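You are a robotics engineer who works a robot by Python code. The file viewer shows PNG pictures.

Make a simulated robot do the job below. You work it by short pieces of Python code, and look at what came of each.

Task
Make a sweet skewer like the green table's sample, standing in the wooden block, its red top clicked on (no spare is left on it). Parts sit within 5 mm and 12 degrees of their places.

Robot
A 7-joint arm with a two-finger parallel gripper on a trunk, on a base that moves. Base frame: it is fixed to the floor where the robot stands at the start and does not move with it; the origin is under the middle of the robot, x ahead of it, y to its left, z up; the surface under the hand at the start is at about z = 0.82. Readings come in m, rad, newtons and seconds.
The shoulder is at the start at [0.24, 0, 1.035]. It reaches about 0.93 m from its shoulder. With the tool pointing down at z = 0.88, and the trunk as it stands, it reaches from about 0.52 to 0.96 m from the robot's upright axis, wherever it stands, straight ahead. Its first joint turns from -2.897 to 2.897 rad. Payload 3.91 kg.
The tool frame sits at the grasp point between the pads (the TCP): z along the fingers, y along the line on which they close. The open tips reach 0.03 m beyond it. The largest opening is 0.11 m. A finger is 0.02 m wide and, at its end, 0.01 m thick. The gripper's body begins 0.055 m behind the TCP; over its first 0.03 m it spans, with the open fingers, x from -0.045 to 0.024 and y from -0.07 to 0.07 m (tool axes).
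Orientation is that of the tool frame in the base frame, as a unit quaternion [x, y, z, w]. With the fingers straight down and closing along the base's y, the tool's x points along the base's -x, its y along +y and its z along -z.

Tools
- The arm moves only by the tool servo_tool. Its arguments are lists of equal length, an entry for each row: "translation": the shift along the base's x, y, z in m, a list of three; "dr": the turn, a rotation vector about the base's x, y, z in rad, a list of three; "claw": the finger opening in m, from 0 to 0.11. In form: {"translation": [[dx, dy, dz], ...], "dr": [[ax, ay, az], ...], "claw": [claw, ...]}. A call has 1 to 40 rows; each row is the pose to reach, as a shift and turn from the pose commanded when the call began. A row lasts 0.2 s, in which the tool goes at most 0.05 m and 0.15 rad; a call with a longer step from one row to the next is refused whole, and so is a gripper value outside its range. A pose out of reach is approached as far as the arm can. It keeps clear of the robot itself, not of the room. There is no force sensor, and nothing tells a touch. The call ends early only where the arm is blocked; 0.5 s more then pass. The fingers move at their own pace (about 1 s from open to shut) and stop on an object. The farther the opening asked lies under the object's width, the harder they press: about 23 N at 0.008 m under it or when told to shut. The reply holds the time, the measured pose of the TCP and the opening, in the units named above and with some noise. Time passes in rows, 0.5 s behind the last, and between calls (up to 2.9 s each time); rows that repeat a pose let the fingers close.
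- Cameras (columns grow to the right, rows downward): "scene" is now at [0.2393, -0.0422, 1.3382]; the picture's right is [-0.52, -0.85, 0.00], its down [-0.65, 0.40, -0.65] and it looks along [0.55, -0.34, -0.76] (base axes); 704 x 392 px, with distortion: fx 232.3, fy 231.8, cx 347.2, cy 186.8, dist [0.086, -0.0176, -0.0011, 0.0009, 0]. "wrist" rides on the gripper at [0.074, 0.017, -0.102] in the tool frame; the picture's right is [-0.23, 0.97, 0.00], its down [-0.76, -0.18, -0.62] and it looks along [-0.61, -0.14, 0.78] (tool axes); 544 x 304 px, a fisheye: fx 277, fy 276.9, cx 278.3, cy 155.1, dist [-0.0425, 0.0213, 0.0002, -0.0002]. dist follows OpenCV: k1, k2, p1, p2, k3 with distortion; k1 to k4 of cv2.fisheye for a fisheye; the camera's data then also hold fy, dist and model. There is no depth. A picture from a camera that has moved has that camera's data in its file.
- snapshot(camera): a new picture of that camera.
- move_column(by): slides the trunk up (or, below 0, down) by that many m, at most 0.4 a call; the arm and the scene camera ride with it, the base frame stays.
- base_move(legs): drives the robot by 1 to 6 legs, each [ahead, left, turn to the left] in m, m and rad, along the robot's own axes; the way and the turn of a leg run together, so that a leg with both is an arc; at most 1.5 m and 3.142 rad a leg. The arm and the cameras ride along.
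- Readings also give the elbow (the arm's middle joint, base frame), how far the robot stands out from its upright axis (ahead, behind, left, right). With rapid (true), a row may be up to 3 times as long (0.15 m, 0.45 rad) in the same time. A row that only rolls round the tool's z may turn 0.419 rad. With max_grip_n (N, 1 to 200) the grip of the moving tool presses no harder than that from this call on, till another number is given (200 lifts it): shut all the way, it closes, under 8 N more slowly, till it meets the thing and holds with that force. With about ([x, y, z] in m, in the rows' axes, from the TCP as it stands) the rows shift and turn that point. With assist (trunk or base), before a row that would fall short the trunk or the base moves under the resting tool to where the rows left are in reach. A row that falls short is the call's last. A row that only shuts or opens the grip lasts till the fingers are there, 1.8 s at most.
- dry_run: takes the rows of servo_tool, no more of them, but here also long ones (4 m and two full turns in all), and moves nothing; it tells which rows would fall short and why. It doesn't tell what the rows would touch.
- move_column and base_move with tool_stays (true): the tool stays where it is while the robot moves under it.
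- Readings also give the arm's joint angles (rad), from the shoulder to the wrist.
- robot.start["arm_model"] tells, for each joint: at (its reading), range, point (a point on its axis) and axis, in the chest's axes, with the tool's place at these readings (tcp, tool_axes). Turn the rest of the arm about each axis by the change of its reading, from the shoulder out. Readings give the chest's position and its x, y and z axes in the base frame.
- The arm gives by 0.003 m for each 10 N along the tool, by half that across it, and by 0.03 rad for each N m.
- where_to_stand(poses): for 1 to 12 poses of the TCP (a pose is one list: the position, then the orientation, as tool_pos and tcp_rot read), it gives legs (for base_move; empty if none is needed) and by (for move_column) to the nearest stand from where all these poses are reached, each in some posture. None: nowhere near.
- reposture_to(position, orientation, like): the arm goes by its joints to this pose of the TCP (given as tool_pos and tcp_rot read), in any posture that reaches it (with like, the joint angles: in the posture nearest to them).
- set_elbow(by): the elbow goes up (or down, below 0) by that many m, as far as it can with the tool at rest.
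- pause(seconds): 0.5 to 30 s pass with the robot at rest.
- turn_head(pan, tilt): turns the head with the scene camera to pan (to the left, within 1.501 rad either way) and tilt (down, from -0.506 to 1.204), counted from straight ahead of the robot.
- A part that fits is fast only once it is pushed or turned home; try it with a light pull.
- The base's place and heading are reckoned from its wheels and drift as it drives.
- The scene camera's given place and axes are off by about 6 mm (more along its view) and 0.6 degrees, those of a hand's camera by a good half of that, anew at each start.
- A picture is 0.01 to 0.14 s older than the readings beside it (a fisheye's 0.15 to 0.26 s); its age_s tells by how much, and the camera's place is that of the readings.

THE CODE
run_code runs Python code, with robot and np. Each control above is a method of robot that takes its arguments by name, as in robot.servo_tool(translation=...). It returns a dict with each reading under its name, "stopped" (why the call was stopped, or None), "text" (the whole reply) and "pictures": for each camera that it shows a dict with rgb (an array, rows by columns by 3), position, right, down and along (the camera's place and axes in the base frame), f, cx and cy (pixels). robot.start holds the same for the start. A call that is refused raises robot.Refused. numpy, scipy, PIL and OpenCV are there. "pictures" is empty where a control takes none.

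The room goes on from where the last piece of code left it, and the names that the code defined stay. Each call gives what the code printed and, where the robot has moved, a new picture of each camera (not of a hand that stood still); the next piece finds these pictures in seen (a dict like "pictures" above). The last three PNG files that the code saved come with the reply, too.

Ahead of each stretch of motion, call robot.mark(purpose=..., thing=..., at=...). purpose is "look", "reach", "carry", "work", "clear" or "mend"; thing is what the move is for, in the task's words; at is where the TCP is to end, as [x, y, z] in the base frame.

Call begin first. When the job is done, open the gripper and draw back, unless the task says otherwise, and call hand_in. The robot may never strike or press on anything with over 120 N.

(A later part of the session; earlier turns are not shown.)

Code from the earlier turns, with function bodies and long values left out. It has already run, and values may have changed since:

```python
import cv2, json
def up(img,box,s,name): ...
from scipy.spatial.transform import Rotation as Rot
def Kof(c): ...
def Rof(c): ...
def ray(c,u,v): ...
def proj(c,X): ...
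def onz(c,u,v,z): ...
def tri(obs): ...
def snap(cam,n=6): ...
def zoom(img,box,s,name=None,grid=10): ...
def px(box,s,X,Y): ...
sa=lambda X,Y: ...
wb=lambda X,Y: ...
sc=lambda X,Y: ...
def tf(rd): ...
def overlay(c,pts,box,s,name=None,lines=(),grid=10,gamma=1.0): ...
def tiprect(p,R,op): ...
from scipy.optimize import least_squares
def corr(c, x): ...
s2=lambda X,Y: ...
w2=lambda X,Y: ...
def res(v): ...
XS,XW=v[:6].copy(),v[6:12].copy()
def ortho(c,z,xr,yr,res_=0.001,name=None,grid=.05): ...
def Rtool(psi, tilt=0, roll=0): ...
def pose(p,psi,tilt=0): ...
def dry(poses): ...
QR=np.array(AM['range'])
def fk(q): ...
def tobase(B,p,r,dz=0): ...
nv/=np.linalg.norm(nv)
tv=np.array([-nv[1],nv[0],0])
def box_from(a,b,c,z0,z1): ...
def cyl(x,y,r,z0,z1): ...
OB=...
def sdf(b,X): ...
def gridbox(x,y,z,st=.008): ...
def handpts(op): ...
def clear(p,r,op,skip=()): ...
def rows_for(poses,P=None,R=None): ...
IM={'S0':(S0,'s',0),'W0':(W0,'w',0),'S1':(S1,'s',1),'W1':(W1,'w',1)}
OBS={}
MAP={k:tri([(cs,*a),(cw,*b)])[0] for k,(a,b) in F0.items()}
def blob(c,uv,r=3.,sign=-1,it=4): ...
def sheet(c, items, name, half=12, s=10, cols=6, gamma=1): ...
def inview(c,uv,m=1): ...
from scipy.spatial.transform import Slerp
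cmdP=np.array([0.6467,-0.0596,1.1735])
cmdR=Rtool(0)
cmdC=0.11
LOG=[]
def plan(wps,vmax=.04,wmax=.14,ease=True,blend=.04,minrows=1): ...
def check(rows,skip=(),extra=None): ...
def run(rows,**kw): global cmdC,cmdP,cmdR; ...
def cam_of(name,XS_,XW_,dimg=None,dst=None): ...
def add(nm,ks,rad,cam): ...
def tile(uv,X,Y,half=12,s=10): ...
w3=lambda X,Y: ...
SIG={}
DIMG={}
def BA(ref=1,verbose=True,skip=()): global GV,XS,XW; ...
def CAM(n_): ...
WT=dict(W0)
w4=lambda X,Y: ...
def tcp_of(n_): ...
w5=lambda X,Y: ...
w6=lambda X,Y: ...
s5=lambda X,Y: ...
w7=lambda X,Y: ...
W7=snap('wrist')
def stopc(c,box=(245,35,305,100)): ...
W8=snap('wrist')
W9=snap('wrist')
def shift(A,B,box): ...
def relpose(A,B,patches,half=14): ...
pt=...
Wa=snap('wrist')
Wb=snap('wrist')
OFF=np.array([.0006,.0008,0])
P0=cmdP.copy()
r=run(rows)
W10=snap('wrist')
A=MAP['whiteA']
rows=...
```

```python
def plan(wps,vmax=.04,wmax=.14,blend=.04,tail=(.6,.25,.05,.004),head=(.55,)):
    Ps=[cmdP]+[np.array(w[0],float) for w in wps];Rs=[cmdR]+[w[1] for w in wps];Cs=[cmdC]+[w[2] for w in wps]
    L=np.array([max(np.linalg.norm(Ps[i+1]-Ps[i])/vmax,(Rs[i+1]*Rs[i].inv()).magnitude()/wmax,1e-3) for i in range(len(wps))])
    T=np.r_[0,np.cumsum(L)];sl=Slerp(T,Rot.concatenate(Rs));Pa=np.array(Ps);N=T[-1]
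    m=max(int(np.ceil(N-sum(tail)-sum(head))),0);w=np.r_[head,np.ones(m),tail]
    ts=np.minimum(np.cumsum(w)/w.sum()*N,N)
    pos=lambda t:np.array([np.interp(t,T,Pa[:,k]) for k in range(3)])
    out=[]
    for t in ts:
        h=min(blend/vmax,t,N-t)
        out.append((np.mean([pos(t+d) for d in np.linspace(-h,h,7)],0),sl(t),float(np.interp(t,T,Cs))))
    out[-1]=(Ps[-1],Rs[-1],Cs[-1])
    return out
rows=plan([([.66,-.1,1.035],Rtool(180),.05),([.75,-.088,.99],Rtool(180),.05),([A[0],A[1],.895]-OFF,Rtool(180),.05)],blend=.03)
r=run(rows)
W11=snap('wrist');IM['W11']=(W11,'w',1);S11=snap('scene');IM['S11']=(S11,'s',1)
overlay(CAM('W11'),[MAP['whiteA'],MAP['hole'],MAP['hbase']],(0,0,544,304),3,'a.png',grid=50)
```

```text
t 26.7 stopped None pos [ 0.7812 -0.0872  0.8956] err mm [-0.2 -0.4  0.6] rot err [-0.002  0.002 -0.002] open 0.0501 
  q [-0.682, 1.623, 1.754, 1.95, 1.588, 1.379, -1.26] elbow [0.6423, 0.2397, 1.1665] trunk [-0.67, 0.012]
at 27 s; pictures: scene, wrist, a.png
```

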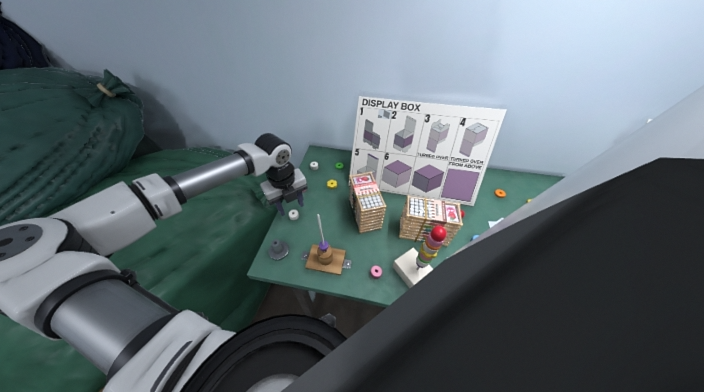

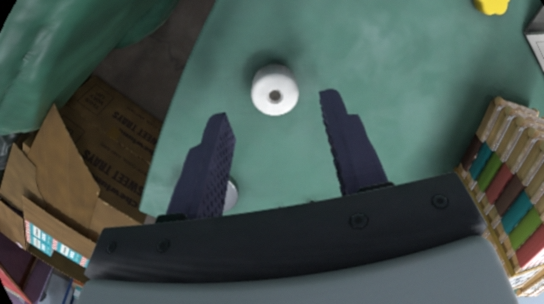

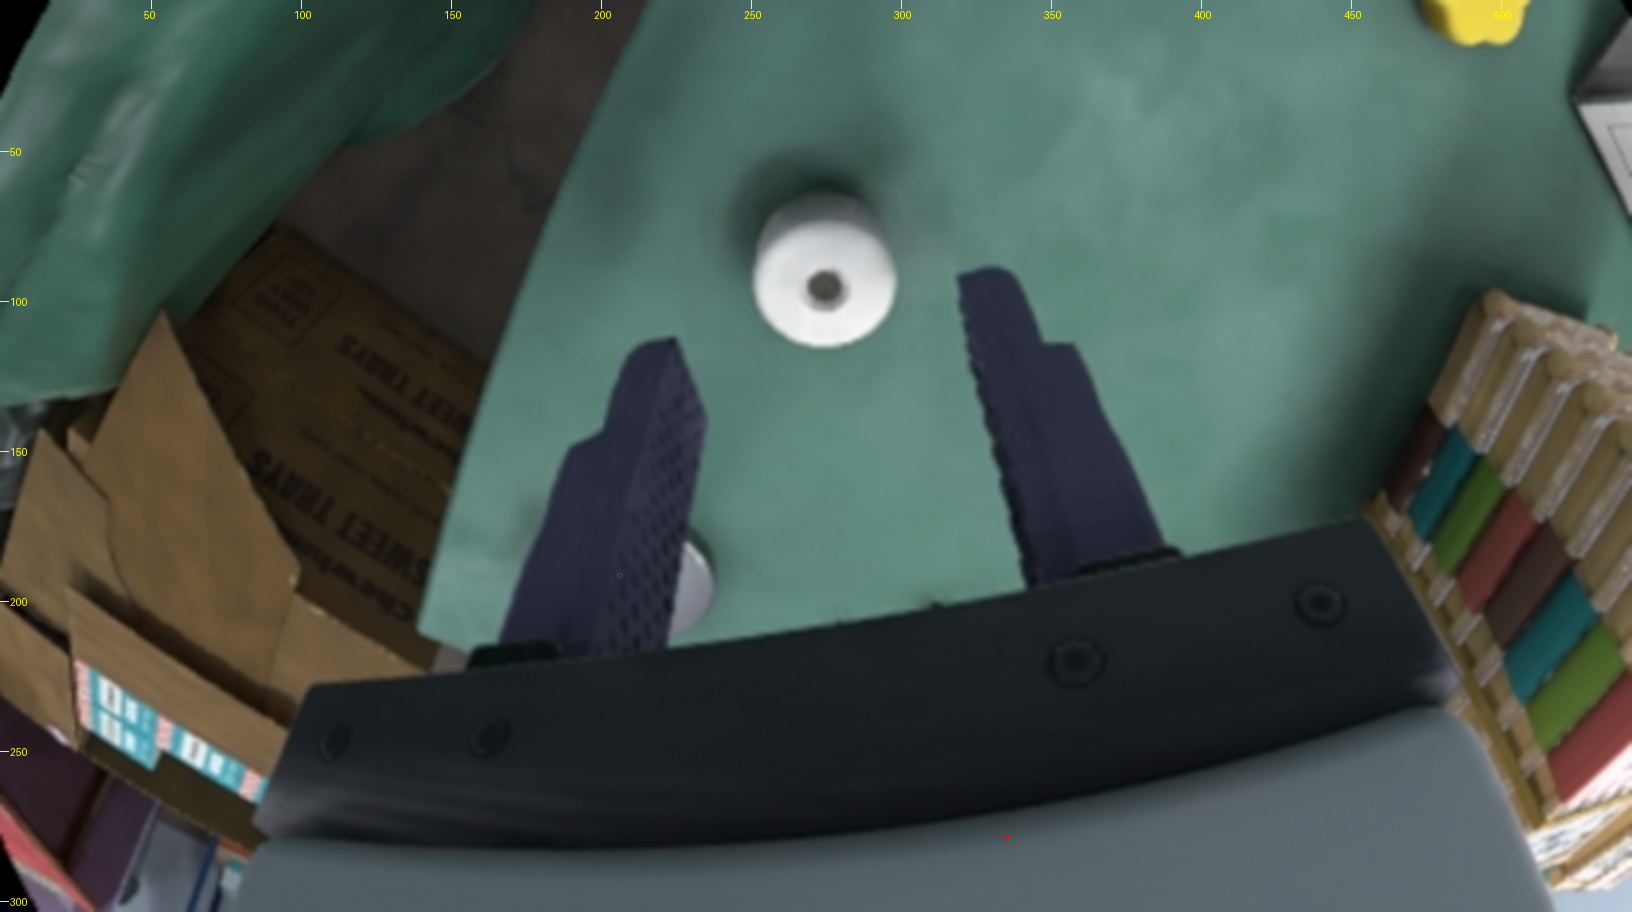

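```python
OBS['whiteA']['W11']=blob(W11,(274.5,95.5),r=11);print(OBS['whiteA']['W11'])
OBS['tcorner']['W11']=w6(417,632)
# W4 had not settled when taken: give it a wide prior by moving its pose first
c_,t_,s_=IM['W4'];IM['W4']=(cam_of('W4',np.zeros(6),np.zeros(6),DIMG['W4']*1.3),t_,s_);DIMG['W4']=np.zeros(6)
w8=lambda X,Y:px((200,0),5,X,Y)
OBS['b1']['W10']=w8(103,241);OBS['b2']['W10']=w8(488,435);OBS['b3']['W10']=w8(655,194);OBS['pinkA']['W10']=blob(W10,proj(CAM('W10'),MAP['pinkA'])[0],r=5)
BA(verbose=False);A=MAP['whiteA'];print(A,MAP['tcorner'],MAP['hole'],tcp_of('W11')[0],cmdP,tcp_of('W10')[0])
p11,R11=tcp_of('W11');d=A-p11;print(d)
rows=plan([([cmdP[0]+d[0],cmdP[1]+d[1],.853],Rtool(180),.046)],vmax=.025,tail=(.6,.2))
rows+=[(rows[-1][0],rows[-1][1],0.0)]
r=run(rows,max_grip_n=8)
W12=snap('wrist');IM['W12']=(W12,'w',1)
zoom(W12['rgb'],(200,50,350,200),7,'a.png')
```

```text
(np.float64(274.7727430968469), np.float64(95.62579992670662))
cost 37.5 XS [ 0.0033 -0.0007  0.0021 -0.0012  0.0159  0.0134] XW [ 0.0016 -0.0022  0.0018 -0.0012  0.0014  0.0096] sd [0.0003 0.0006 0.0009 0.0019 0.0022 0.0021] G [ 0.0225 -0.0622  0.046   0.0253  0.009   0.0299] stands {0: array([-0.0002,  0.0001,  0.0014])}
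[ 0.7818 -0.0864  0.8408] [0.6801 0.0948 0.8189] [ 0.6009 -0.1032  0.8784] [ 0.7817 -0.0863  0.8958] [ 0.7814 -0.0868  0.895 ] [ 0.6026 -0.1034  1.0219]
[ 0.0001 -0.0001 -0.055 ]
t 29.5 stopped None pos [ 0.7818 -0.0858  0.8533] err mm [0.3 1.1 0.3] rot err [ 0.004 -0.002 -0.002] open 0.028 
  q [-0.67, 1.552, 1.824, 1.927, 1.681, 1.344, -1.267] elbow [0.6463, 0.2377, 1.1445] trunk [-0.67, 0.012]
at 30 s; pictures: scene, wrist, a.png
```

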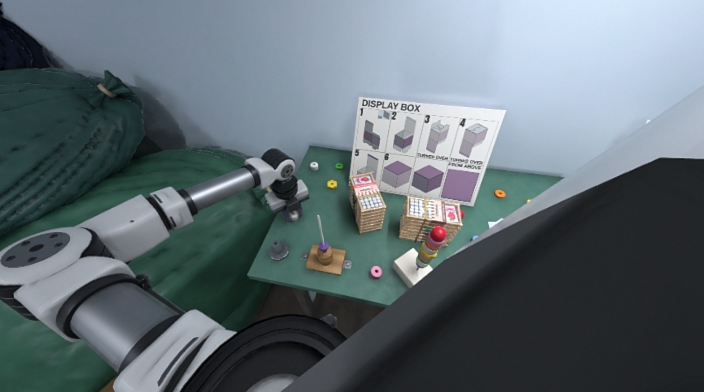

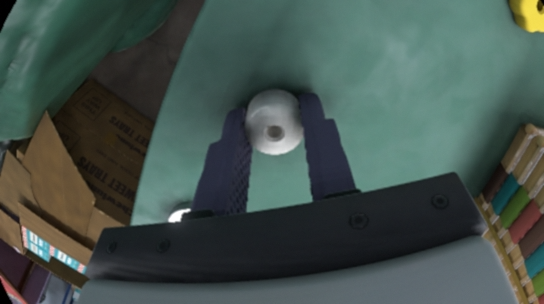

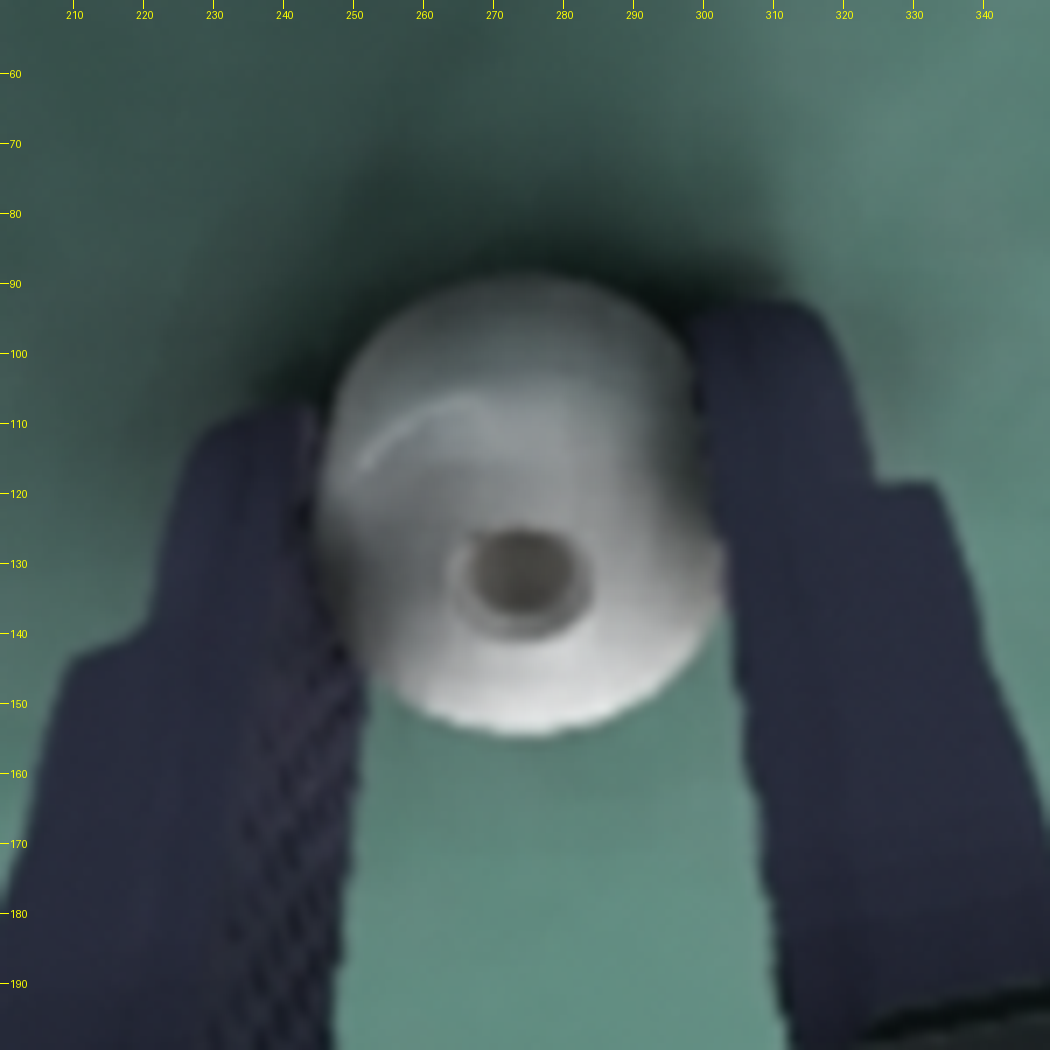

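```python
def TC(): return corr(WT,XW)
def ontool(u,v,z):
    c=TC();d=ray(c,u,v);return c['position']+d*(z-c['position'][2])/d[2]
print('hole in tool',ontool(273.8,132.8,.0132))
robot.mark(purpose='carry',thing='white sweet',at=[0.6,-0.103,1.01])
rows=plan([([.781,-.087,.92],Rtool(180),0),([.70,-.095,1.125],Rtool(180),0),([.594,-.1035,1.121],Rtool(180),0)],blend=.05)
print([clear(*x) for x in rows],dry(rows)['text'])
r=run(rows)
W13=snap('wrist');IM['W13']=(W13,'w',1);S13=snap('scene');IM['S13']=(S13,'s',1)
zoom(W13['rgb'],(215,0,335,165),7,'a.png')
zoom(S13['rgb'],(285,185,365,275),12,'b.png')
zoom(S11['rgb'],(285,185,365,275),12,'c.png')
```

```text
hole in tool [ 0.0006 -0.0003  0.0132]
[(0.066, 'holder'), (0.08, 'holder'), (0.088, 'holder'), (0.103, 'skewer'), (0.091, 'skewer'), (0.092, 'skewer'), (0.096, 'skewer'), (0.078, 'skewer'), (0.058, 'skewer'), (0.038, 'skewer'), (0.036, 'skewer'), (0.036, 'skewer'), (0.036, 'skewer'), (0.036, 'skewer')] every row is in reach
t 32.6 stopped None pos [ 0.5938 -0.1037  1.1224] err mm [-0.2 -0.2  1.4] rot err [ 0.004 -0.002 -0.002] open 0.028 
  q [-0.805, 1.936, 1.134, 2.37, 1.012, 1.593, -1.649] elbow [0.5909, 0.2574, 1.3002] trunk [-0.674, 0.008]
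at 33 s; pictures: scene, wrist, a.png, b.png, c.png
```

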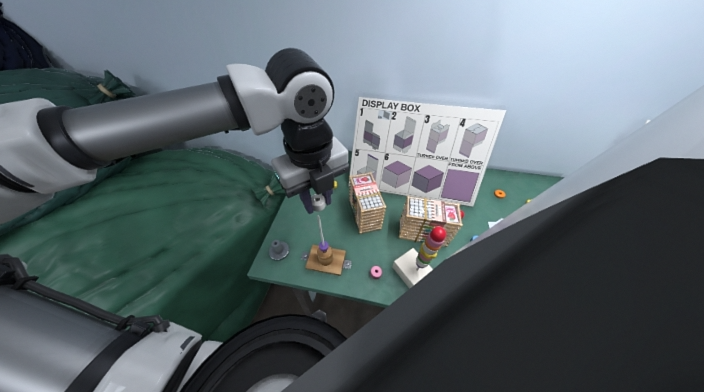

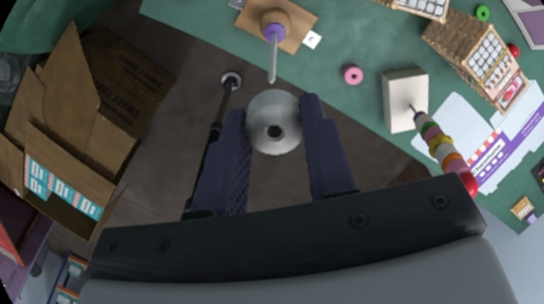

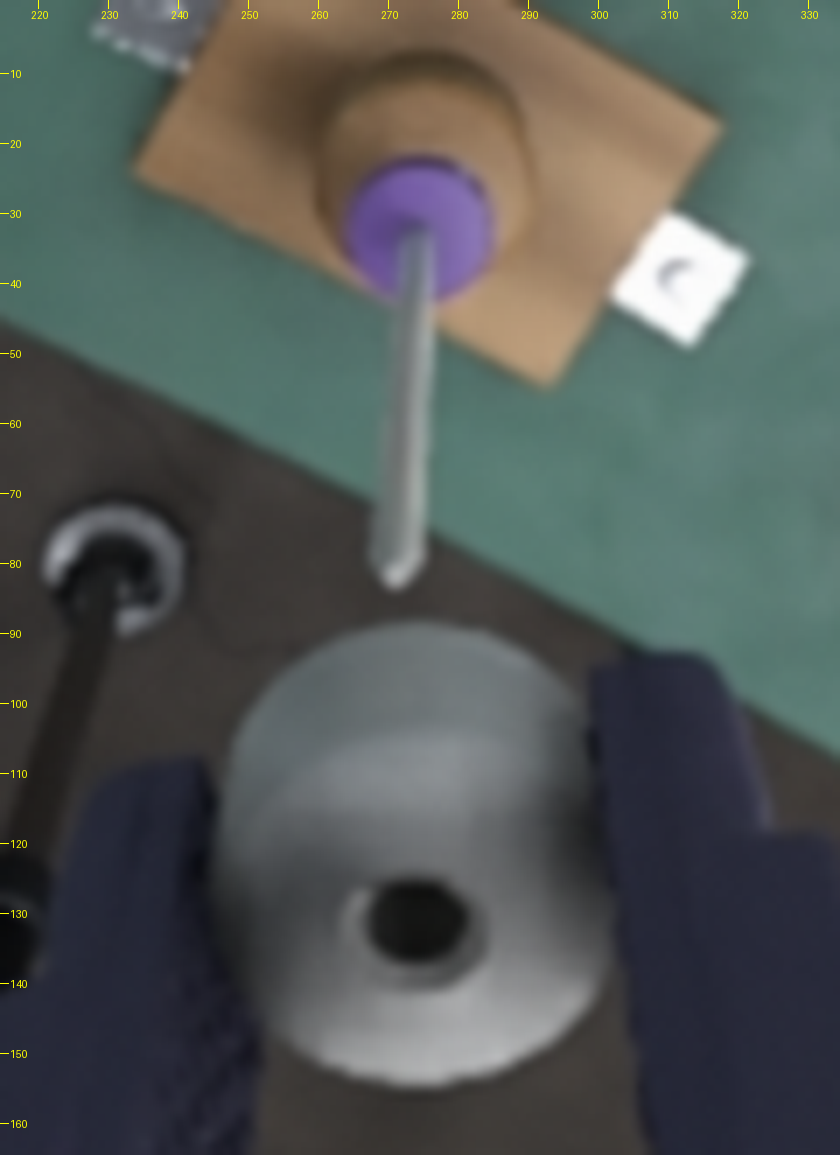

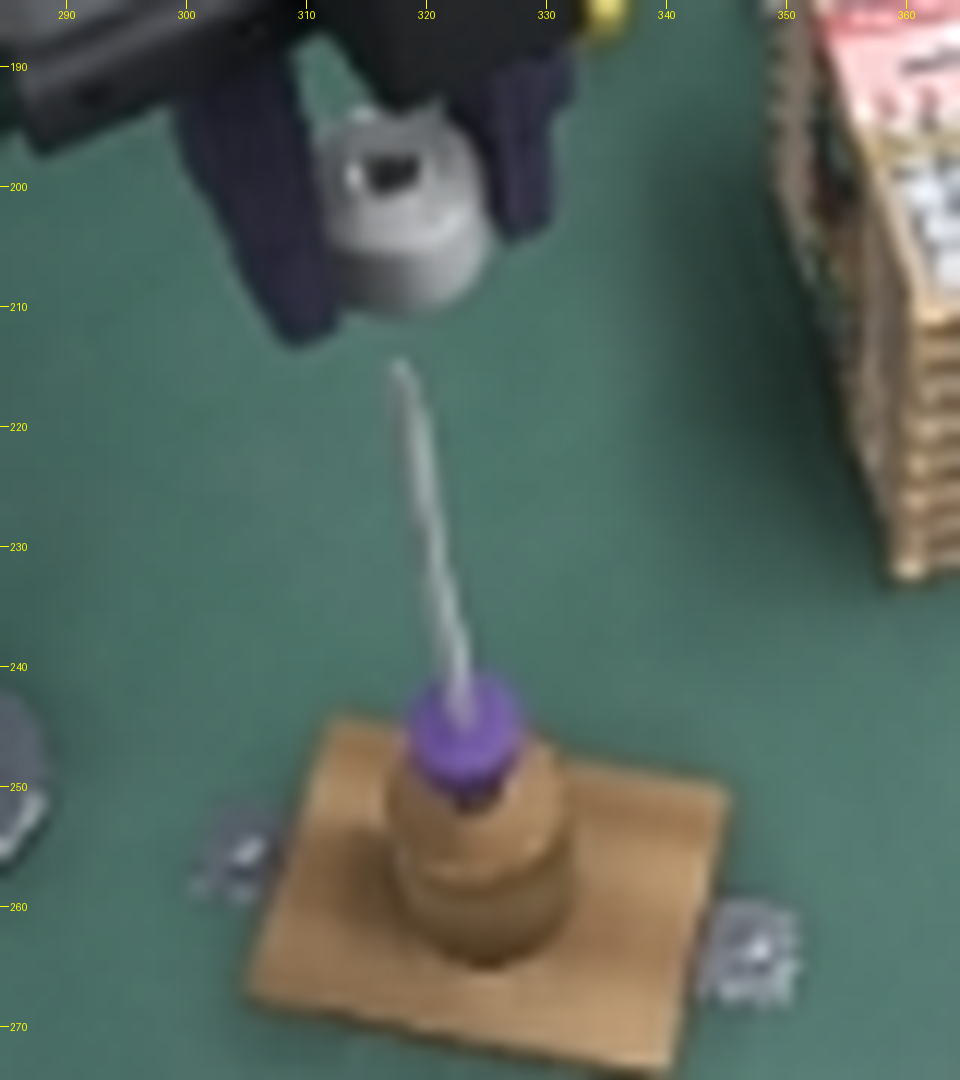

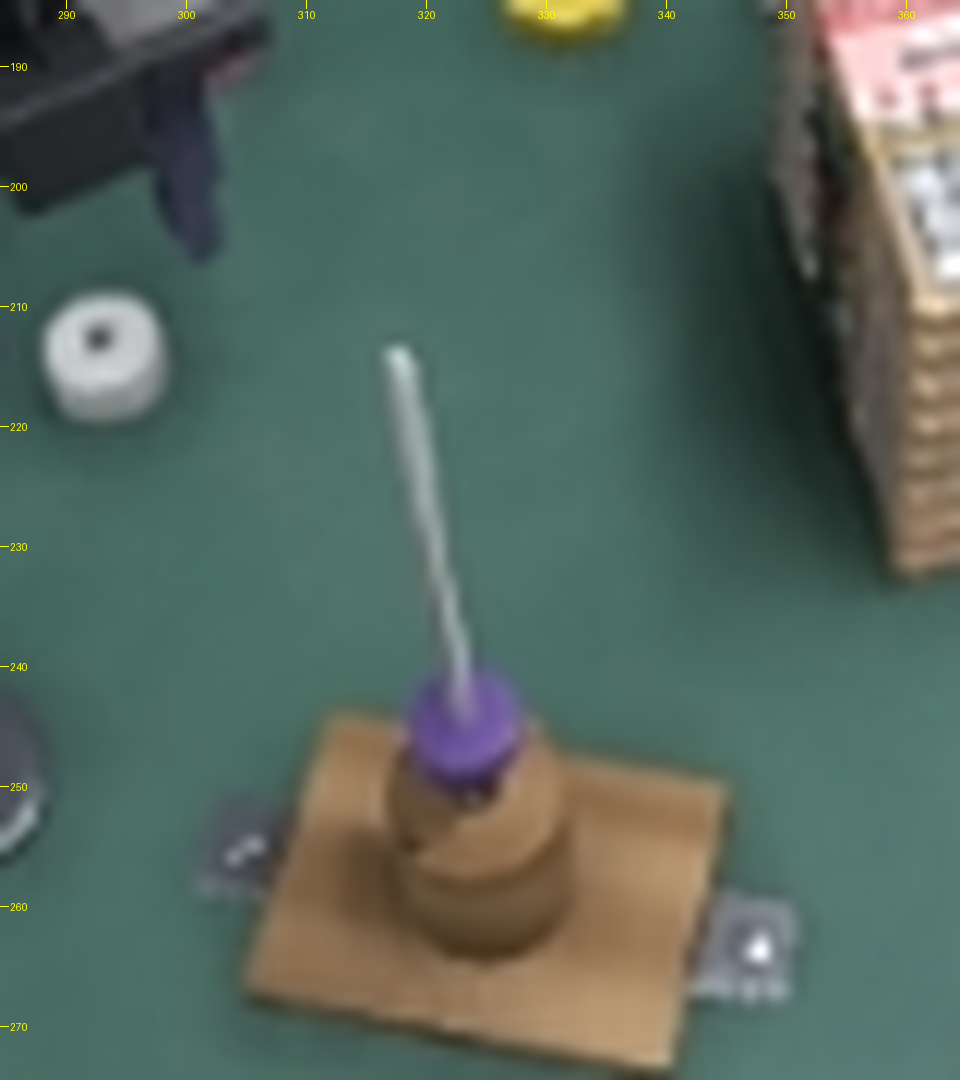

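```python
w9=lambda X,Y:px((215,0),7,X,Y); s9=lambda X,Y:px((285,185),12,X,Y)
OBS['b1']['W13']=w9(131,174);OBS['b2']['W13']=w9(551,390);OBS['b3']['W13']=w9(727,126);OBS['pinkA']['W13']=blob(W13,proj(CAM('W13'),MAP['pinkA'])[0],r=4)
add('S13',['pinkA','orange'],2.3,CAM('S13'));add('S11',['pinkA','orange','whiteA','whiteB','yellowA','green'],2.3,CAM('S11'))
for n_,q in[('S13',[(247,992),(670,1070),(731,790)]),('S11',[(244,988),(670,1068),(729,787)])]:
    for k,u in zip(('b1','b2','b3'),q): OBS[k][n_]=s9(*u)
OBS['tip2']={'W13':w9(394,583),'S13':s9(399,364),'S11':s9(397,352)};MAP['tip2']=np.array([.6,-.103,1.053])
OBS['stop2']={'W13':w9(420,233),'S13':s9(464,722),'S11':s9(464,718),'W10':w8(373,346)};MAP['stop2']=np.array([.6,-.103,.91])
BA(verbose=False)
p,R=tcp_of('W13');print(p,cmdP,(R*cmdR.inv()).as_rotvec())
for k in('tip2','stop2','hole'):print(k,MAP[k],R.inv().apply(MAP[k]-p),{n_:(proj(CAM(n_),MAP[k])[0]-OBS[k][n_]).round(1) for n_ in OBS[k]})
print('W10 tip at z',onz(CAM('W10'),271.4,207,MAP['tip2'][2]), 'hole scene',tri([(CAM('W13'),273.6,132.8),(CAM('S13'),*s9(394,178))]),p+R.apply(ontool(273.6,132.8,.0132)))
```

```text
cost 45.6 XS [ 0.0041 -0.0008  0.0015 -0.0016  0.0153  0.0135] XW [ 0.0016 -0.0022  0.0016 -0.001   0.0019  0.0095] sd [0.0003 0.0006 0.0009 0.0018 0.0021 0.0021] G [ 0.0226 -0.0624  0.046   0.0253  0.009   0.0299] stands {0: array([-0.0002, -0.0001,  0.0011])}
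[ 0.5948 -0.103   1.1227] [ 0.594  -0.1035  1.121 ] [ 0.0017 -0.0047 -0.0021]
tip2 [ 0.5987 -0.1008  1.0539] [ 0.0036 -0.0021  0.0688] {'W13': array([-0.1, -0. ]), 'S13': array([ 0.2, -0.2]), 'S11': array([0.1, 0.1])}
stop2 [ 0.6003 -0.1025  0.9126] [ 0.0045 -0.0002  0.2101] {'W13': array([0., 0.]), 'S13': array([0.1, 0. ]), 'S11': array([-0.1, -0. ]), 'W10': array([-0.1, -0. ])}
hole [ 0.6007 -0.1034  0.8783] [0.0047 0.0008 0.2444] {'S0': array([0.1, 0.2]), 'W0': array([ 0.3, -0.2]), 'S1': array([-0. , -0.1]), 'S2': array([-0. , -0.2]), 'W3': array([ 0.1, -0. ]), 'W4': array([-0. , -0.1]), 'S4': array([ 0. , -0.1])}
W10 tip at z [ 0.6004 -0.1018  1.0539] hole scene (array([ 0.5951, -0.1029,  1.109 ]), [[0.8, 0.1], [-0.2, 0.0]]) [ 0.5955 -0.1026  1.1095]
at 33 s; pictures: none, as the robot has not moved
```

```python
def thread_rows(dxy,gap,h,extra,R=None):
    # dxy: base shift that lines the hole up; gap: underside to tip; h: thickness; extra: how far the tip comes out on top
    R=cmdR if R is None else R
    P=cmdP+[dxy[0],dxy[1],0];rows=[]
    n_=max(int(np.ceil((gap-.008)/.014)),2)
    for i in range(1,n_+1):
        f=min(1,i/(n_-1)) if n_>1 else 1
        rows.append((cmdP+np.array([dxy[0]*f,dxy[1]*f,-(gap-.008)*i/n_]),R,0))
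    z=gap-.008
    for st in(.005,.004,.004,.005,.007,.009,.011,.012,.012,.012):
        z=min(z+st,gap+h+extra);rows.append((P+[0,0,-z],R,0))
        if z>=gap+h+extra: break
    return rows
ht=ontool(273.7,132.8,.0132);tt=R.inv().apply(MAP['tip2']-p)
dxy=R.apply((tt-ht)*[1,1,0])[:2];print(dxy)
robot.mark(purpose='work',thing='white sweet onto the stick',at=[0.6,-0.103,1.006])
rows=thread_rows(dxy,tt[2]-.0345,.021,.010)
r=run(rows)
W14=snap('wrist');zoom(W14['rgb'],(215,0,335,185),6,'a.png')
```

```text
[0.003  0.0018]
t 34.7 stopped None pos [ 0.5972 -0.1012  1.0572] err mm [0.2 0.5 1.5] rot err [ 0.004 -0.002 -0.002] open 0.028 
  q [-0.799, 1.885, 1.316, 2.45, 1.178, 1.491, -1.672] elbow [0.6019, 0.26, 1.2768] trunk [-0.674, 0.008]
at 35 s; pictures: scene, wrist, a.png
```

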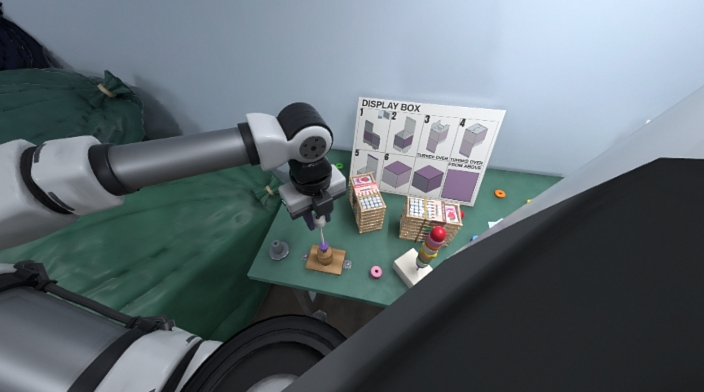

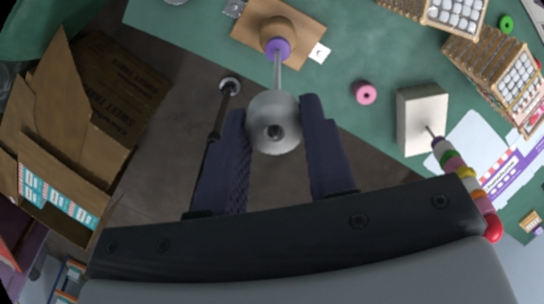

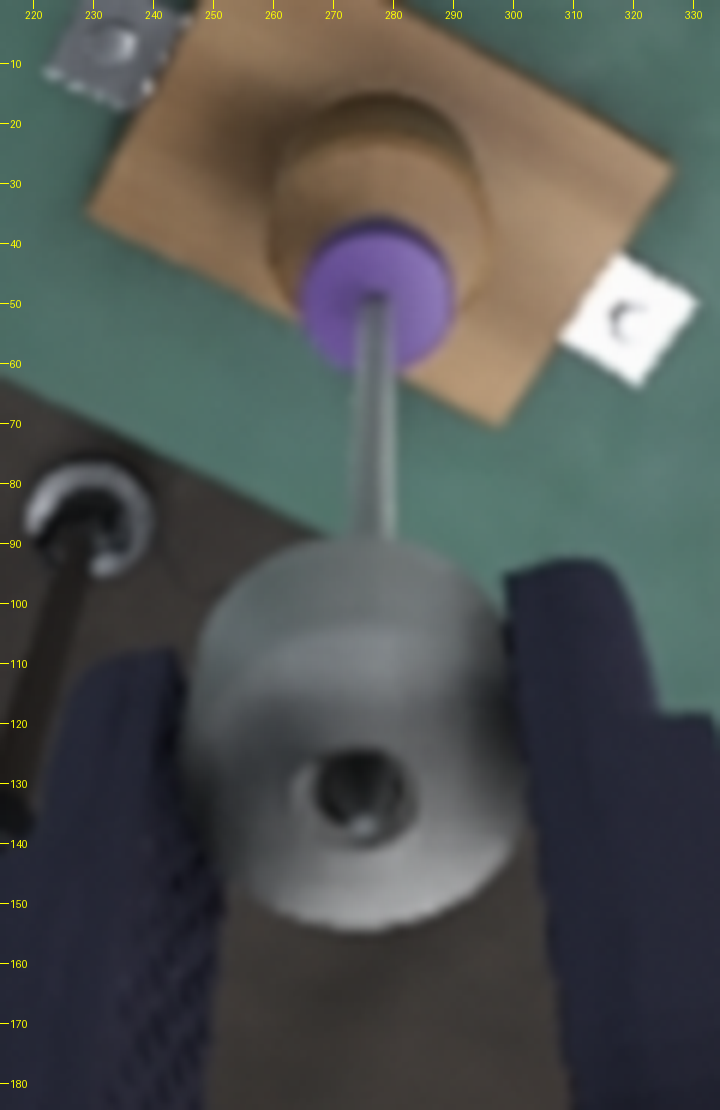

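```python
BL,e=tri([(CAM('W0'),*wb(152,955)),(CAM('W11'),*w6(1573,100))]);print('BL',BL,e,BL@nv,BL@tv)
TL,e=tri([(CAM('S0'),329.8,43.3),(CAM('S1'),358.6,95.9)]);print('TL',TL,e,TL@nv,TL@tv)
TR,e=tri([(CAM('S0'),486.3,52.8),(CAM('S1'),506.3,109.0)]);print('TR',TR,e,TR@nv,TR@tv)
BR,e=tri([(CAM('S0'),*sc(300,280)),(CAM('S1'),473.3,205.2)]);print('BR',BR,e,BR@nv,BR@tv)
G=MAP['green'];print(G,G@nv,G@tv)
zoom(S11['rgb'],(330,85,520,215),7,'a.png')
```

```text
BL [ 0.7986 -0.3042  0.8225] [[0.2, -0.4], [0.9, -0.2]] 0.786080153394037 0.33514671685518577
TL [ 0.9082 -0.4128  1.0801] [[-0.1, 0.1], [0.1, -0.1]] 0.9404285935335321 0.333059611425021
TR [ 0.6101 -0.7068  1.0848] [[0.2, -0.1], [-0.2, 0.1]] 0.9297714956512985 -0.08553553547895036
BR [ 0.5043 -0.6051  0.8234] [[0.3, -0.1], [-0.3, 0.1]] 0.7830297589745929 -0.08571833506008546
[ 0.9061 -0.3311  0.8246] 0.8821369191659242 0.39046832528731507
at 35 s; pictures: a.png
```

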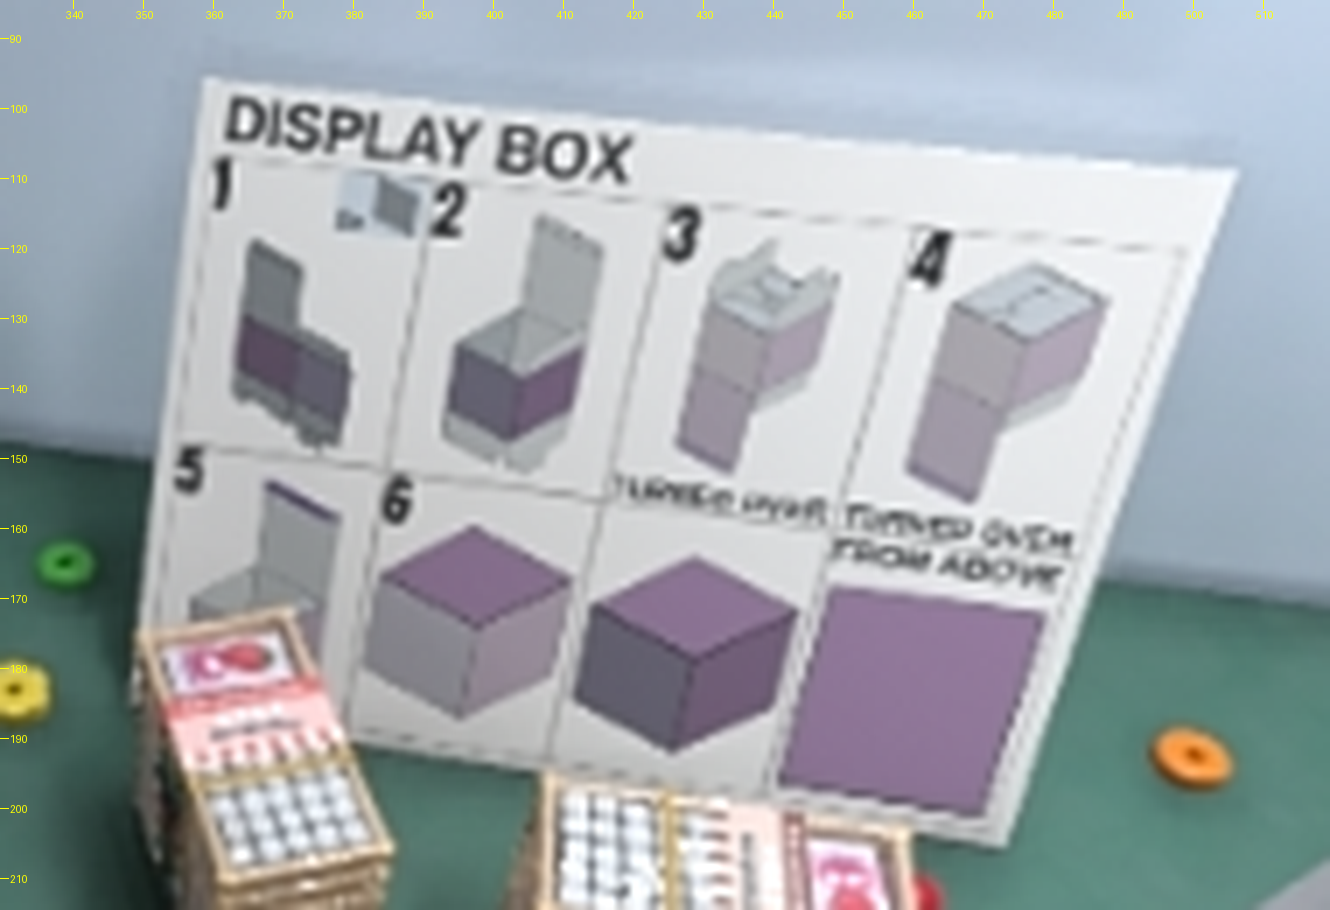

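```python
AXIS=np.array([.5992,-.1036])   # commanded xy that centres the hand on the upright stick
rows=plan([([AXIS[0]-.0005,AXIS[1]+.0006,1.005],Rtool(180),0)],vmax=.02,head=(),tail=(.5,))
rows+=[(rows[-1][0],rows[-1][1],0.046)]
r=run(rows)
W15=snap('wrist');zoom(W15['rgb'],(200,0,350,215),5,'a.png')
G=MAP['green'];Rg=Rtool(226,8)
def grasp_tcp(xy,R,zlow,xoff=0.):
    # TCP with the lowest fingertip corner at zlow and the part's axis at tool x = xoff at the tips
    low=min(R.apply([s*.009,0,.03])[2] for s in(1,-1))
    a=R.apply([xoff,0,.027]);return np.array([xy[0]-a[0],xy[1]-a[1],zlow-low])
Pg=grasp_tcp(G[:2],Rg,.8215,.002);print(Pg)
rows=plan([([.63,-.104,1.035],Rtool(181),.046),([.80,-.17,1.05],Rtool(210,4),.046),(Pg+tv*.035+[0,0,.12],Rg,.046),(Pg+tv*.006+[0,0,.042],Rg,.046)],blend=.03)
print([clear(*x) for x in rows],dry(rows)['text'])
```

```text
t 36.2 stopped None pos [ 0.5986 -0.1035  1.0059] err mm [-0.1 -0.5  0.9] rot err [ 0.004 -0.002 -0.002] open 0.0463 
  q [-0.766, 1.84, 1.468, 2.48, 1.325, 1.424, -1.707] elbow [0.6129, 0.2558, 1.2544] trunk [-0.674, 0.008]
[ 0.9073 -0.3298  0.8525]
[(0.015, 'skewer'), (0.026, 'skewer'), (0.046, 'skewer'), (0.067, 'skewer'), (0.095, 'skewer'), (0.11, 'stackA'), (0.113, 'stackA'), (0.115, 'stackA'), (0.09, 'card'), (0.065, 'card'), (0.054, 'card'), (0.041, 'wall'), (0.037, 'wall'), (0.031, 'card'), (0.028, 'card'), (0.027, 'card'), (0.027, 'card')] every row is in reach
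at 36 s; pictures: scene, wrist, a.png
```

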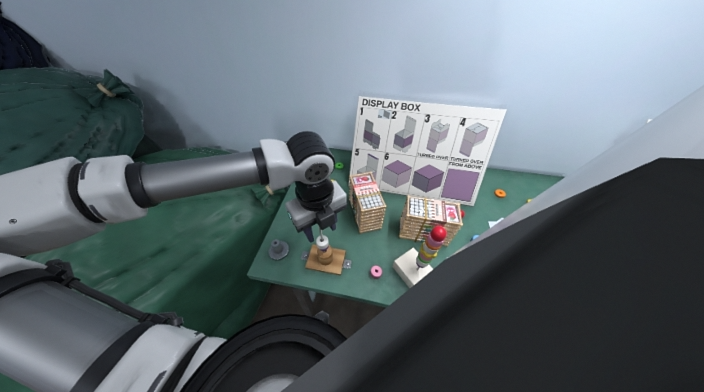

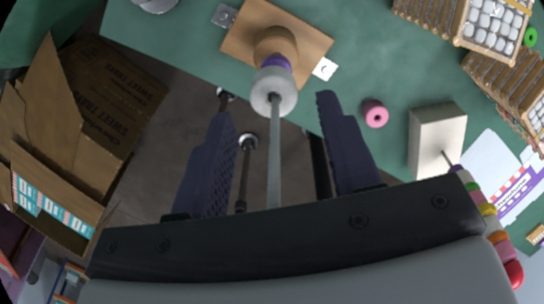

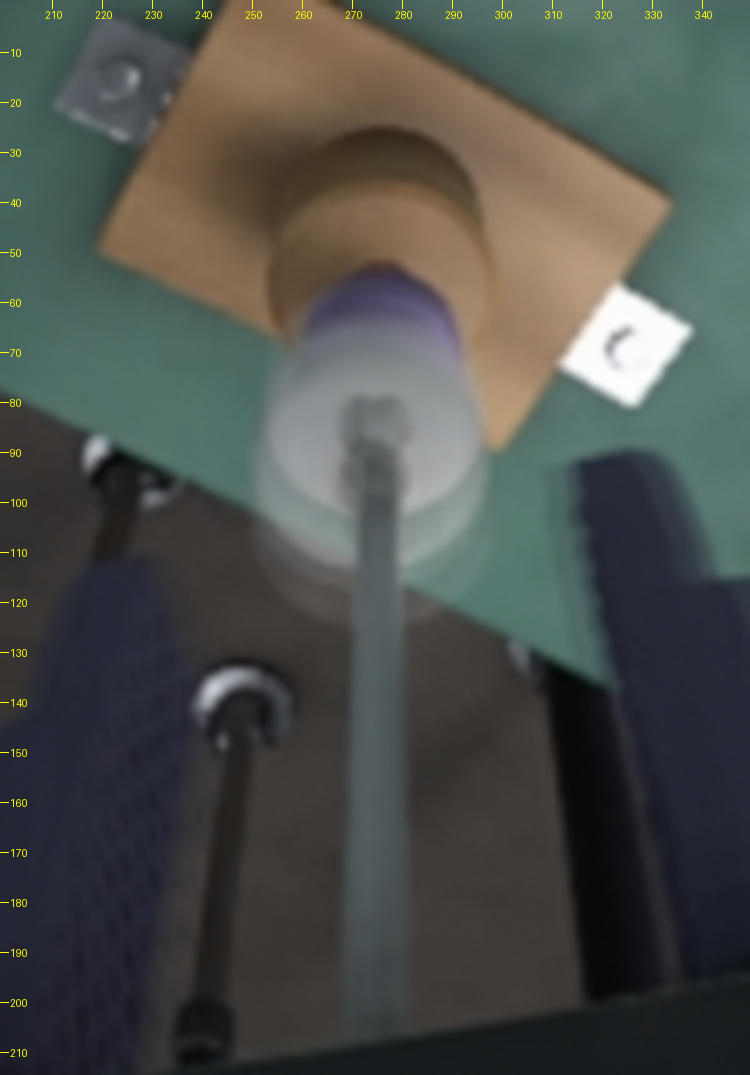

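```python
def snap(cam,n=14):
    cs=[robot.snapshot(camera=cam)['pictures'][cam] for i in range(n)]
    ages=np.array([x['age_s'] for x in cs]);k=np.argsort(ages)[:max(3,n//3)]
    c=dict(cs[k[0]]); c['rgb']=np.clip(np.mean([cs[i]['rgb'].astype(float) for i in k],0)+.5,0,255).astype(np.uint8);c['ages']=ages
    return c
Wt=snap('wrist');print(Wt['ages'])
def iksim(q,chest,rows,yaw=0,k0=0.,q0=None):
    q=np.array(q,float);out=[];Rc=Rot.from_euler('z',yaw)
    pp,RR,_,_=fk(q);pp=Rc.apply(pp)+chest;RR=Rc*Rot.from_matrix(RR)
    for p,r_,c in rows:
        sl=Slerp([0,1],Rot.concatenate([RR,r_]))
        for f in np.linspace(.25,1,4):
            pt_=Rc.inv().apply(pp+(np.array(p)-pp)*f-chest);rt=Rc.inv()*sl(f)
            for it in range(4):
                x,R,pts,axs=fk(q);J=np.r_[np.cross(axs,x-pts).T,axs.T]
                e=np.r_[pt_-x,(rt*Rot.from_matrix(R).inv()).as_rotvec()]
                Jp=J.T@np.linalg.inv(J@J.T+1e-5*np.eye(6));dq=Jp@e
                if it==0 and k0: dq+=(np.eye(7)-Jp@J)@(k0*(q0-q))
                q=np.clip(q+dq,QR[:,0],QR[:,1])
        pp,RR=np.array(p),r_;out.append(q.copy())
    return out
def linkpts(q,chest,yaw=0):
    x,R,pts,axs=fk(q);Rc=Rot.from_euler('z',yaw);L=[]
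    sh,el,wr=pts[1],pts[3],pts[5]
    for s in np.linspace(0,.36,19): L.append((sh-axs[2]*-s,.05 if .1<s<.25 else .06))
    for s in np.linspace(0,.36,19): L.append((wr-axs[4]*s,.04 if .09<s<.2 else .055))
    for s in(-.03,0,.03): L.append((el+axs[3]*s,.06));L.append((wr+axs[5]*s,.05))
    return np.array([Rc.apply(a)+chest for a,b in L]),np.array([b for a,b in L])
def armclear(q,chest,yaw=0):
    X,rad=linkpts(q,chest,yaw);d={k:(sdf(b,X)-rad).min() for k,b in OB.items()};k=min(d,key=d.get);return round(float(d[k]),3),k
CH=np.array([.2408,.0394,1.1545])
# test the simulation on the last reach (skewer -> first white sweet)
i0=[i for i,l in enumerate(LOG) if abs(l[2]['clock']-24.2)<.05][0]
tst=[(np.array(p),Rtool(180),0) for p in([.66,-.1,1.035],[.7,-.095,1.02],[.75,-.088,.99],[.77,-.087,.94],LOG[i0+1][0])]
print(iksim(LOG[i0][2]['joint angles'],CH,tst)[-1],LOG[i0+1][2]['joint angles'])
qs=iksim(LOG[-1][2]['joint angles'],CH+[0,0,.004],rows+[(Pg,Rg,0)])
for q in qs[::2]+[qs[-1]]: print(q.round(2),(fk(q)[2][3]+CH).round(3),armclear(q,CH))
```

```text
[0.223 0.223 0.223 0.223 0.223 0.223 0.223 0.223 0.223 0.223 0.223 0.223
 0.223 0.223]
[-0.6851  1.6173  1.7456  1.953   1.593   1.3912 -1.2659] [-0.682, 1.623, 1.754, 1.95, 1.588, 1.379, -1.26]
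[-0.78  1.85  1.44  2.44  1.3   1.44 -1.67] [0.612 0.256 1.256] (0.111, 'skewer')
[-0.7   1.86  1.46  2.2   1.25  1.48 -1.67] [0.626 0.234 1.261] (0.142, 'skewer')
[-0.58  1.86  1.53  1.93  1.24  1.5  -1.73] [0.649 0.197 1.259] (0.182, 'skewer')
[-0.42  1.84  1.6   1.65  1.23  1.51 -1.77] [0.673 0.149 1.248] (0.193, 'wall')
[-0.23  1.77  1.66  1.37  1.26  1.5  -1.77] [0.693 0.086 1.222] (0.126, 'wall')
[-0.01  1.69  1.7   0.99  1.27  1.5  -1.72] [0.699 0.008 1.192] (0.062, 'wall')
[ 0.1   1.6   1.74  0.83  1.3   1.45 -1.71] [ 0.696 -0.032  1.159] (0.038, 'wall')
[ 0.11  1.56  1.76  0.84  1.31  1.4  -1.73] [ 0.694 -0.036  1.144] (0.036, 'card')
[ 0.11  1.56  1.76  0.84  1.32  1.4  -1.73] [ 0.694 -0.036  1.143] (0.035, 'card')
[ 0.14  1.5   1.78  0.81  1.34  1.35 -1.72] [ 0.691 -0.044  1.121] (0.017, 'card')
at 36 s; pictures: none, as the robot has not moved
```

```python
def snap(cam,n=6):
    cs=[robot.snapshot(camera=cam)['pictures'][cam] for i in range(n)]
    c=dict(cs[-1]); c['rgb']=np.clip(np.mean([x['rgb'].astype(float) for x in cs],0)+.5,0,255).astype(np.uint8)
    return c
def armall(q,chest,yaw=0):
    X,rad=linkpts(q,chest,yaw);return {k:round(float((sdf(b,X)-rad).min()),3) for k,b in OB.items() if (sdf(b,X)-rad).min()<.08}
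print(armall(qs[-1],CH))
for psi,t in[(226,8),(226,12),(235,10)]:
  for dz in(0,-.04):
    R_=Rtool(psi,t);P_=grasp_tcp(G[:2],R_,.8215,.002)
    q=iksim(qs[-4],CH+[0,0,dz],[(P_+[0,0,.04],R_,0),(P_,R_,0)])[-1];print(psi,t,dz,q.round(2),armall(q,CH+[0,0,dz]),clear(P_,R_,.046))
for nm in('pinkB','yellowA','whiteB'):
    R_=Rtool(220,0);P_=grasp_tcp(MAP[nm][:2],R_,.8215,0)
    q=iksim(qs[8],CH,[(P_+[0,0,.14],R_,0),(P_+[0,0,.04],R_,0),(P_,R_,0)])[-1];print(nm,q.round(2),armall(q,CH),clear(P_,R_,.046))
```

```text
{'card': 0.017, 'wall': 0.038, 'skewer': 0.046}
226 8 0 [ 0.14  1.5   1.78  0.81  1.34  1.35 -1.72] {'card': 0.018, 'wall': 0.038, 'skewer': 0.048} (0.021, 'card')
226 8 -0.04 [ 0.12  1.56  1.76  0.85  1.32  1.4  -1.74] {'card': 0.019, 'wall': 0.038, 'skewer': 0.049} (0.021, 'card')
226 12 0 [ 0.13  1.48  1.74  0.77  1.3   1.36 -1.66] {'card': 0.032, 'wall': 0.038, 'skewer': 0.046} (0.027, 'card')
226 12 -0.04 [ 0.11  1.54  1.73  0.82  1.28  1.41 -1.69] {'card': 0.032, 'wall': 0.038, 'skewer': 0.049} (0.027, 'card')
235 10 0 [ 0.1   1.5   1.77  0.85  1.32  1.32 -1.87] {'card': 0.028, 'wall': 0.044, 'skewer': 0.055} (0.017, 'card')
235 10 -0.04 [ 0.09  1.56  1.75  0.89  1.3   1.37 -1.9 ] {'card': 0.028, 'wall': 0.044, 'skewer': 0.057} (0.017, 'card')
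pinkB [-0.36  1.61  1.87  1.49  1.5   1.28 -1.81] {} (0.114, 'card')
yellowA [-0.16  1.61  1.88  1.46  1.49  1.27 -1.98] {'stackA': 0.075} (0.009, 'card')
whiteB [-0.01  1.54  1.83  0.91  1.43  1.34 -1.59] {'wall': 0.067} (0.064, 'wall')
at 36 s; pictures: none, as the robot has not moved
```

```python
Rg=Rtool(228,10);Pg=grasp_tcp(G[:2],Rg,.8215,.002)
robot.mark(purpose='reach',thing='green ring sweet',at=Pg.round(3).tolist())
rows=plan([([.63,-.104,1.035],Rtool(181),.046),([.80,-.17,1.05],Rtool(210,4),.046),(Pg+tv*.03+[0,0,.12],Rg,.046),(Pg+tv*.006+[0,0,.04],Rg,.046)],blend=.03)
print(check(rows))
r=run(rows)
W16=snap('wrist');IM['W16']=(W16,'w',1);S16=snap('scene');IM['S16']=(S16,'s',1)
overlay(CAM('W16'),[MAP['green'],MAP['yellowA']],(0,0,544,304),3,'a.png',grid=50)
zoom(S16['rgb'],(200,60,420,280),5,'b.png',grid=20)
```

```text
(17, 'min clearance', (0.015, 'skewer'), 'row', 0, 'every row is in reach')
t 40.0 stopped None pos [ 0.9116 -0.325   0.8935] err mm [-0.5 -0.3  0.9] rot err [ 0.0002  0.0008 -0.0048] open 0.0463 
  q [0.108, 1.553, 1.752, 0.829, 1.285, 1.393, -1.735] elbow [0.6966, -0.0325, 1.1442] trunk [-0.674, 0.008]
at 40 s; pictures: scene, wrist, a.png, b.png
```

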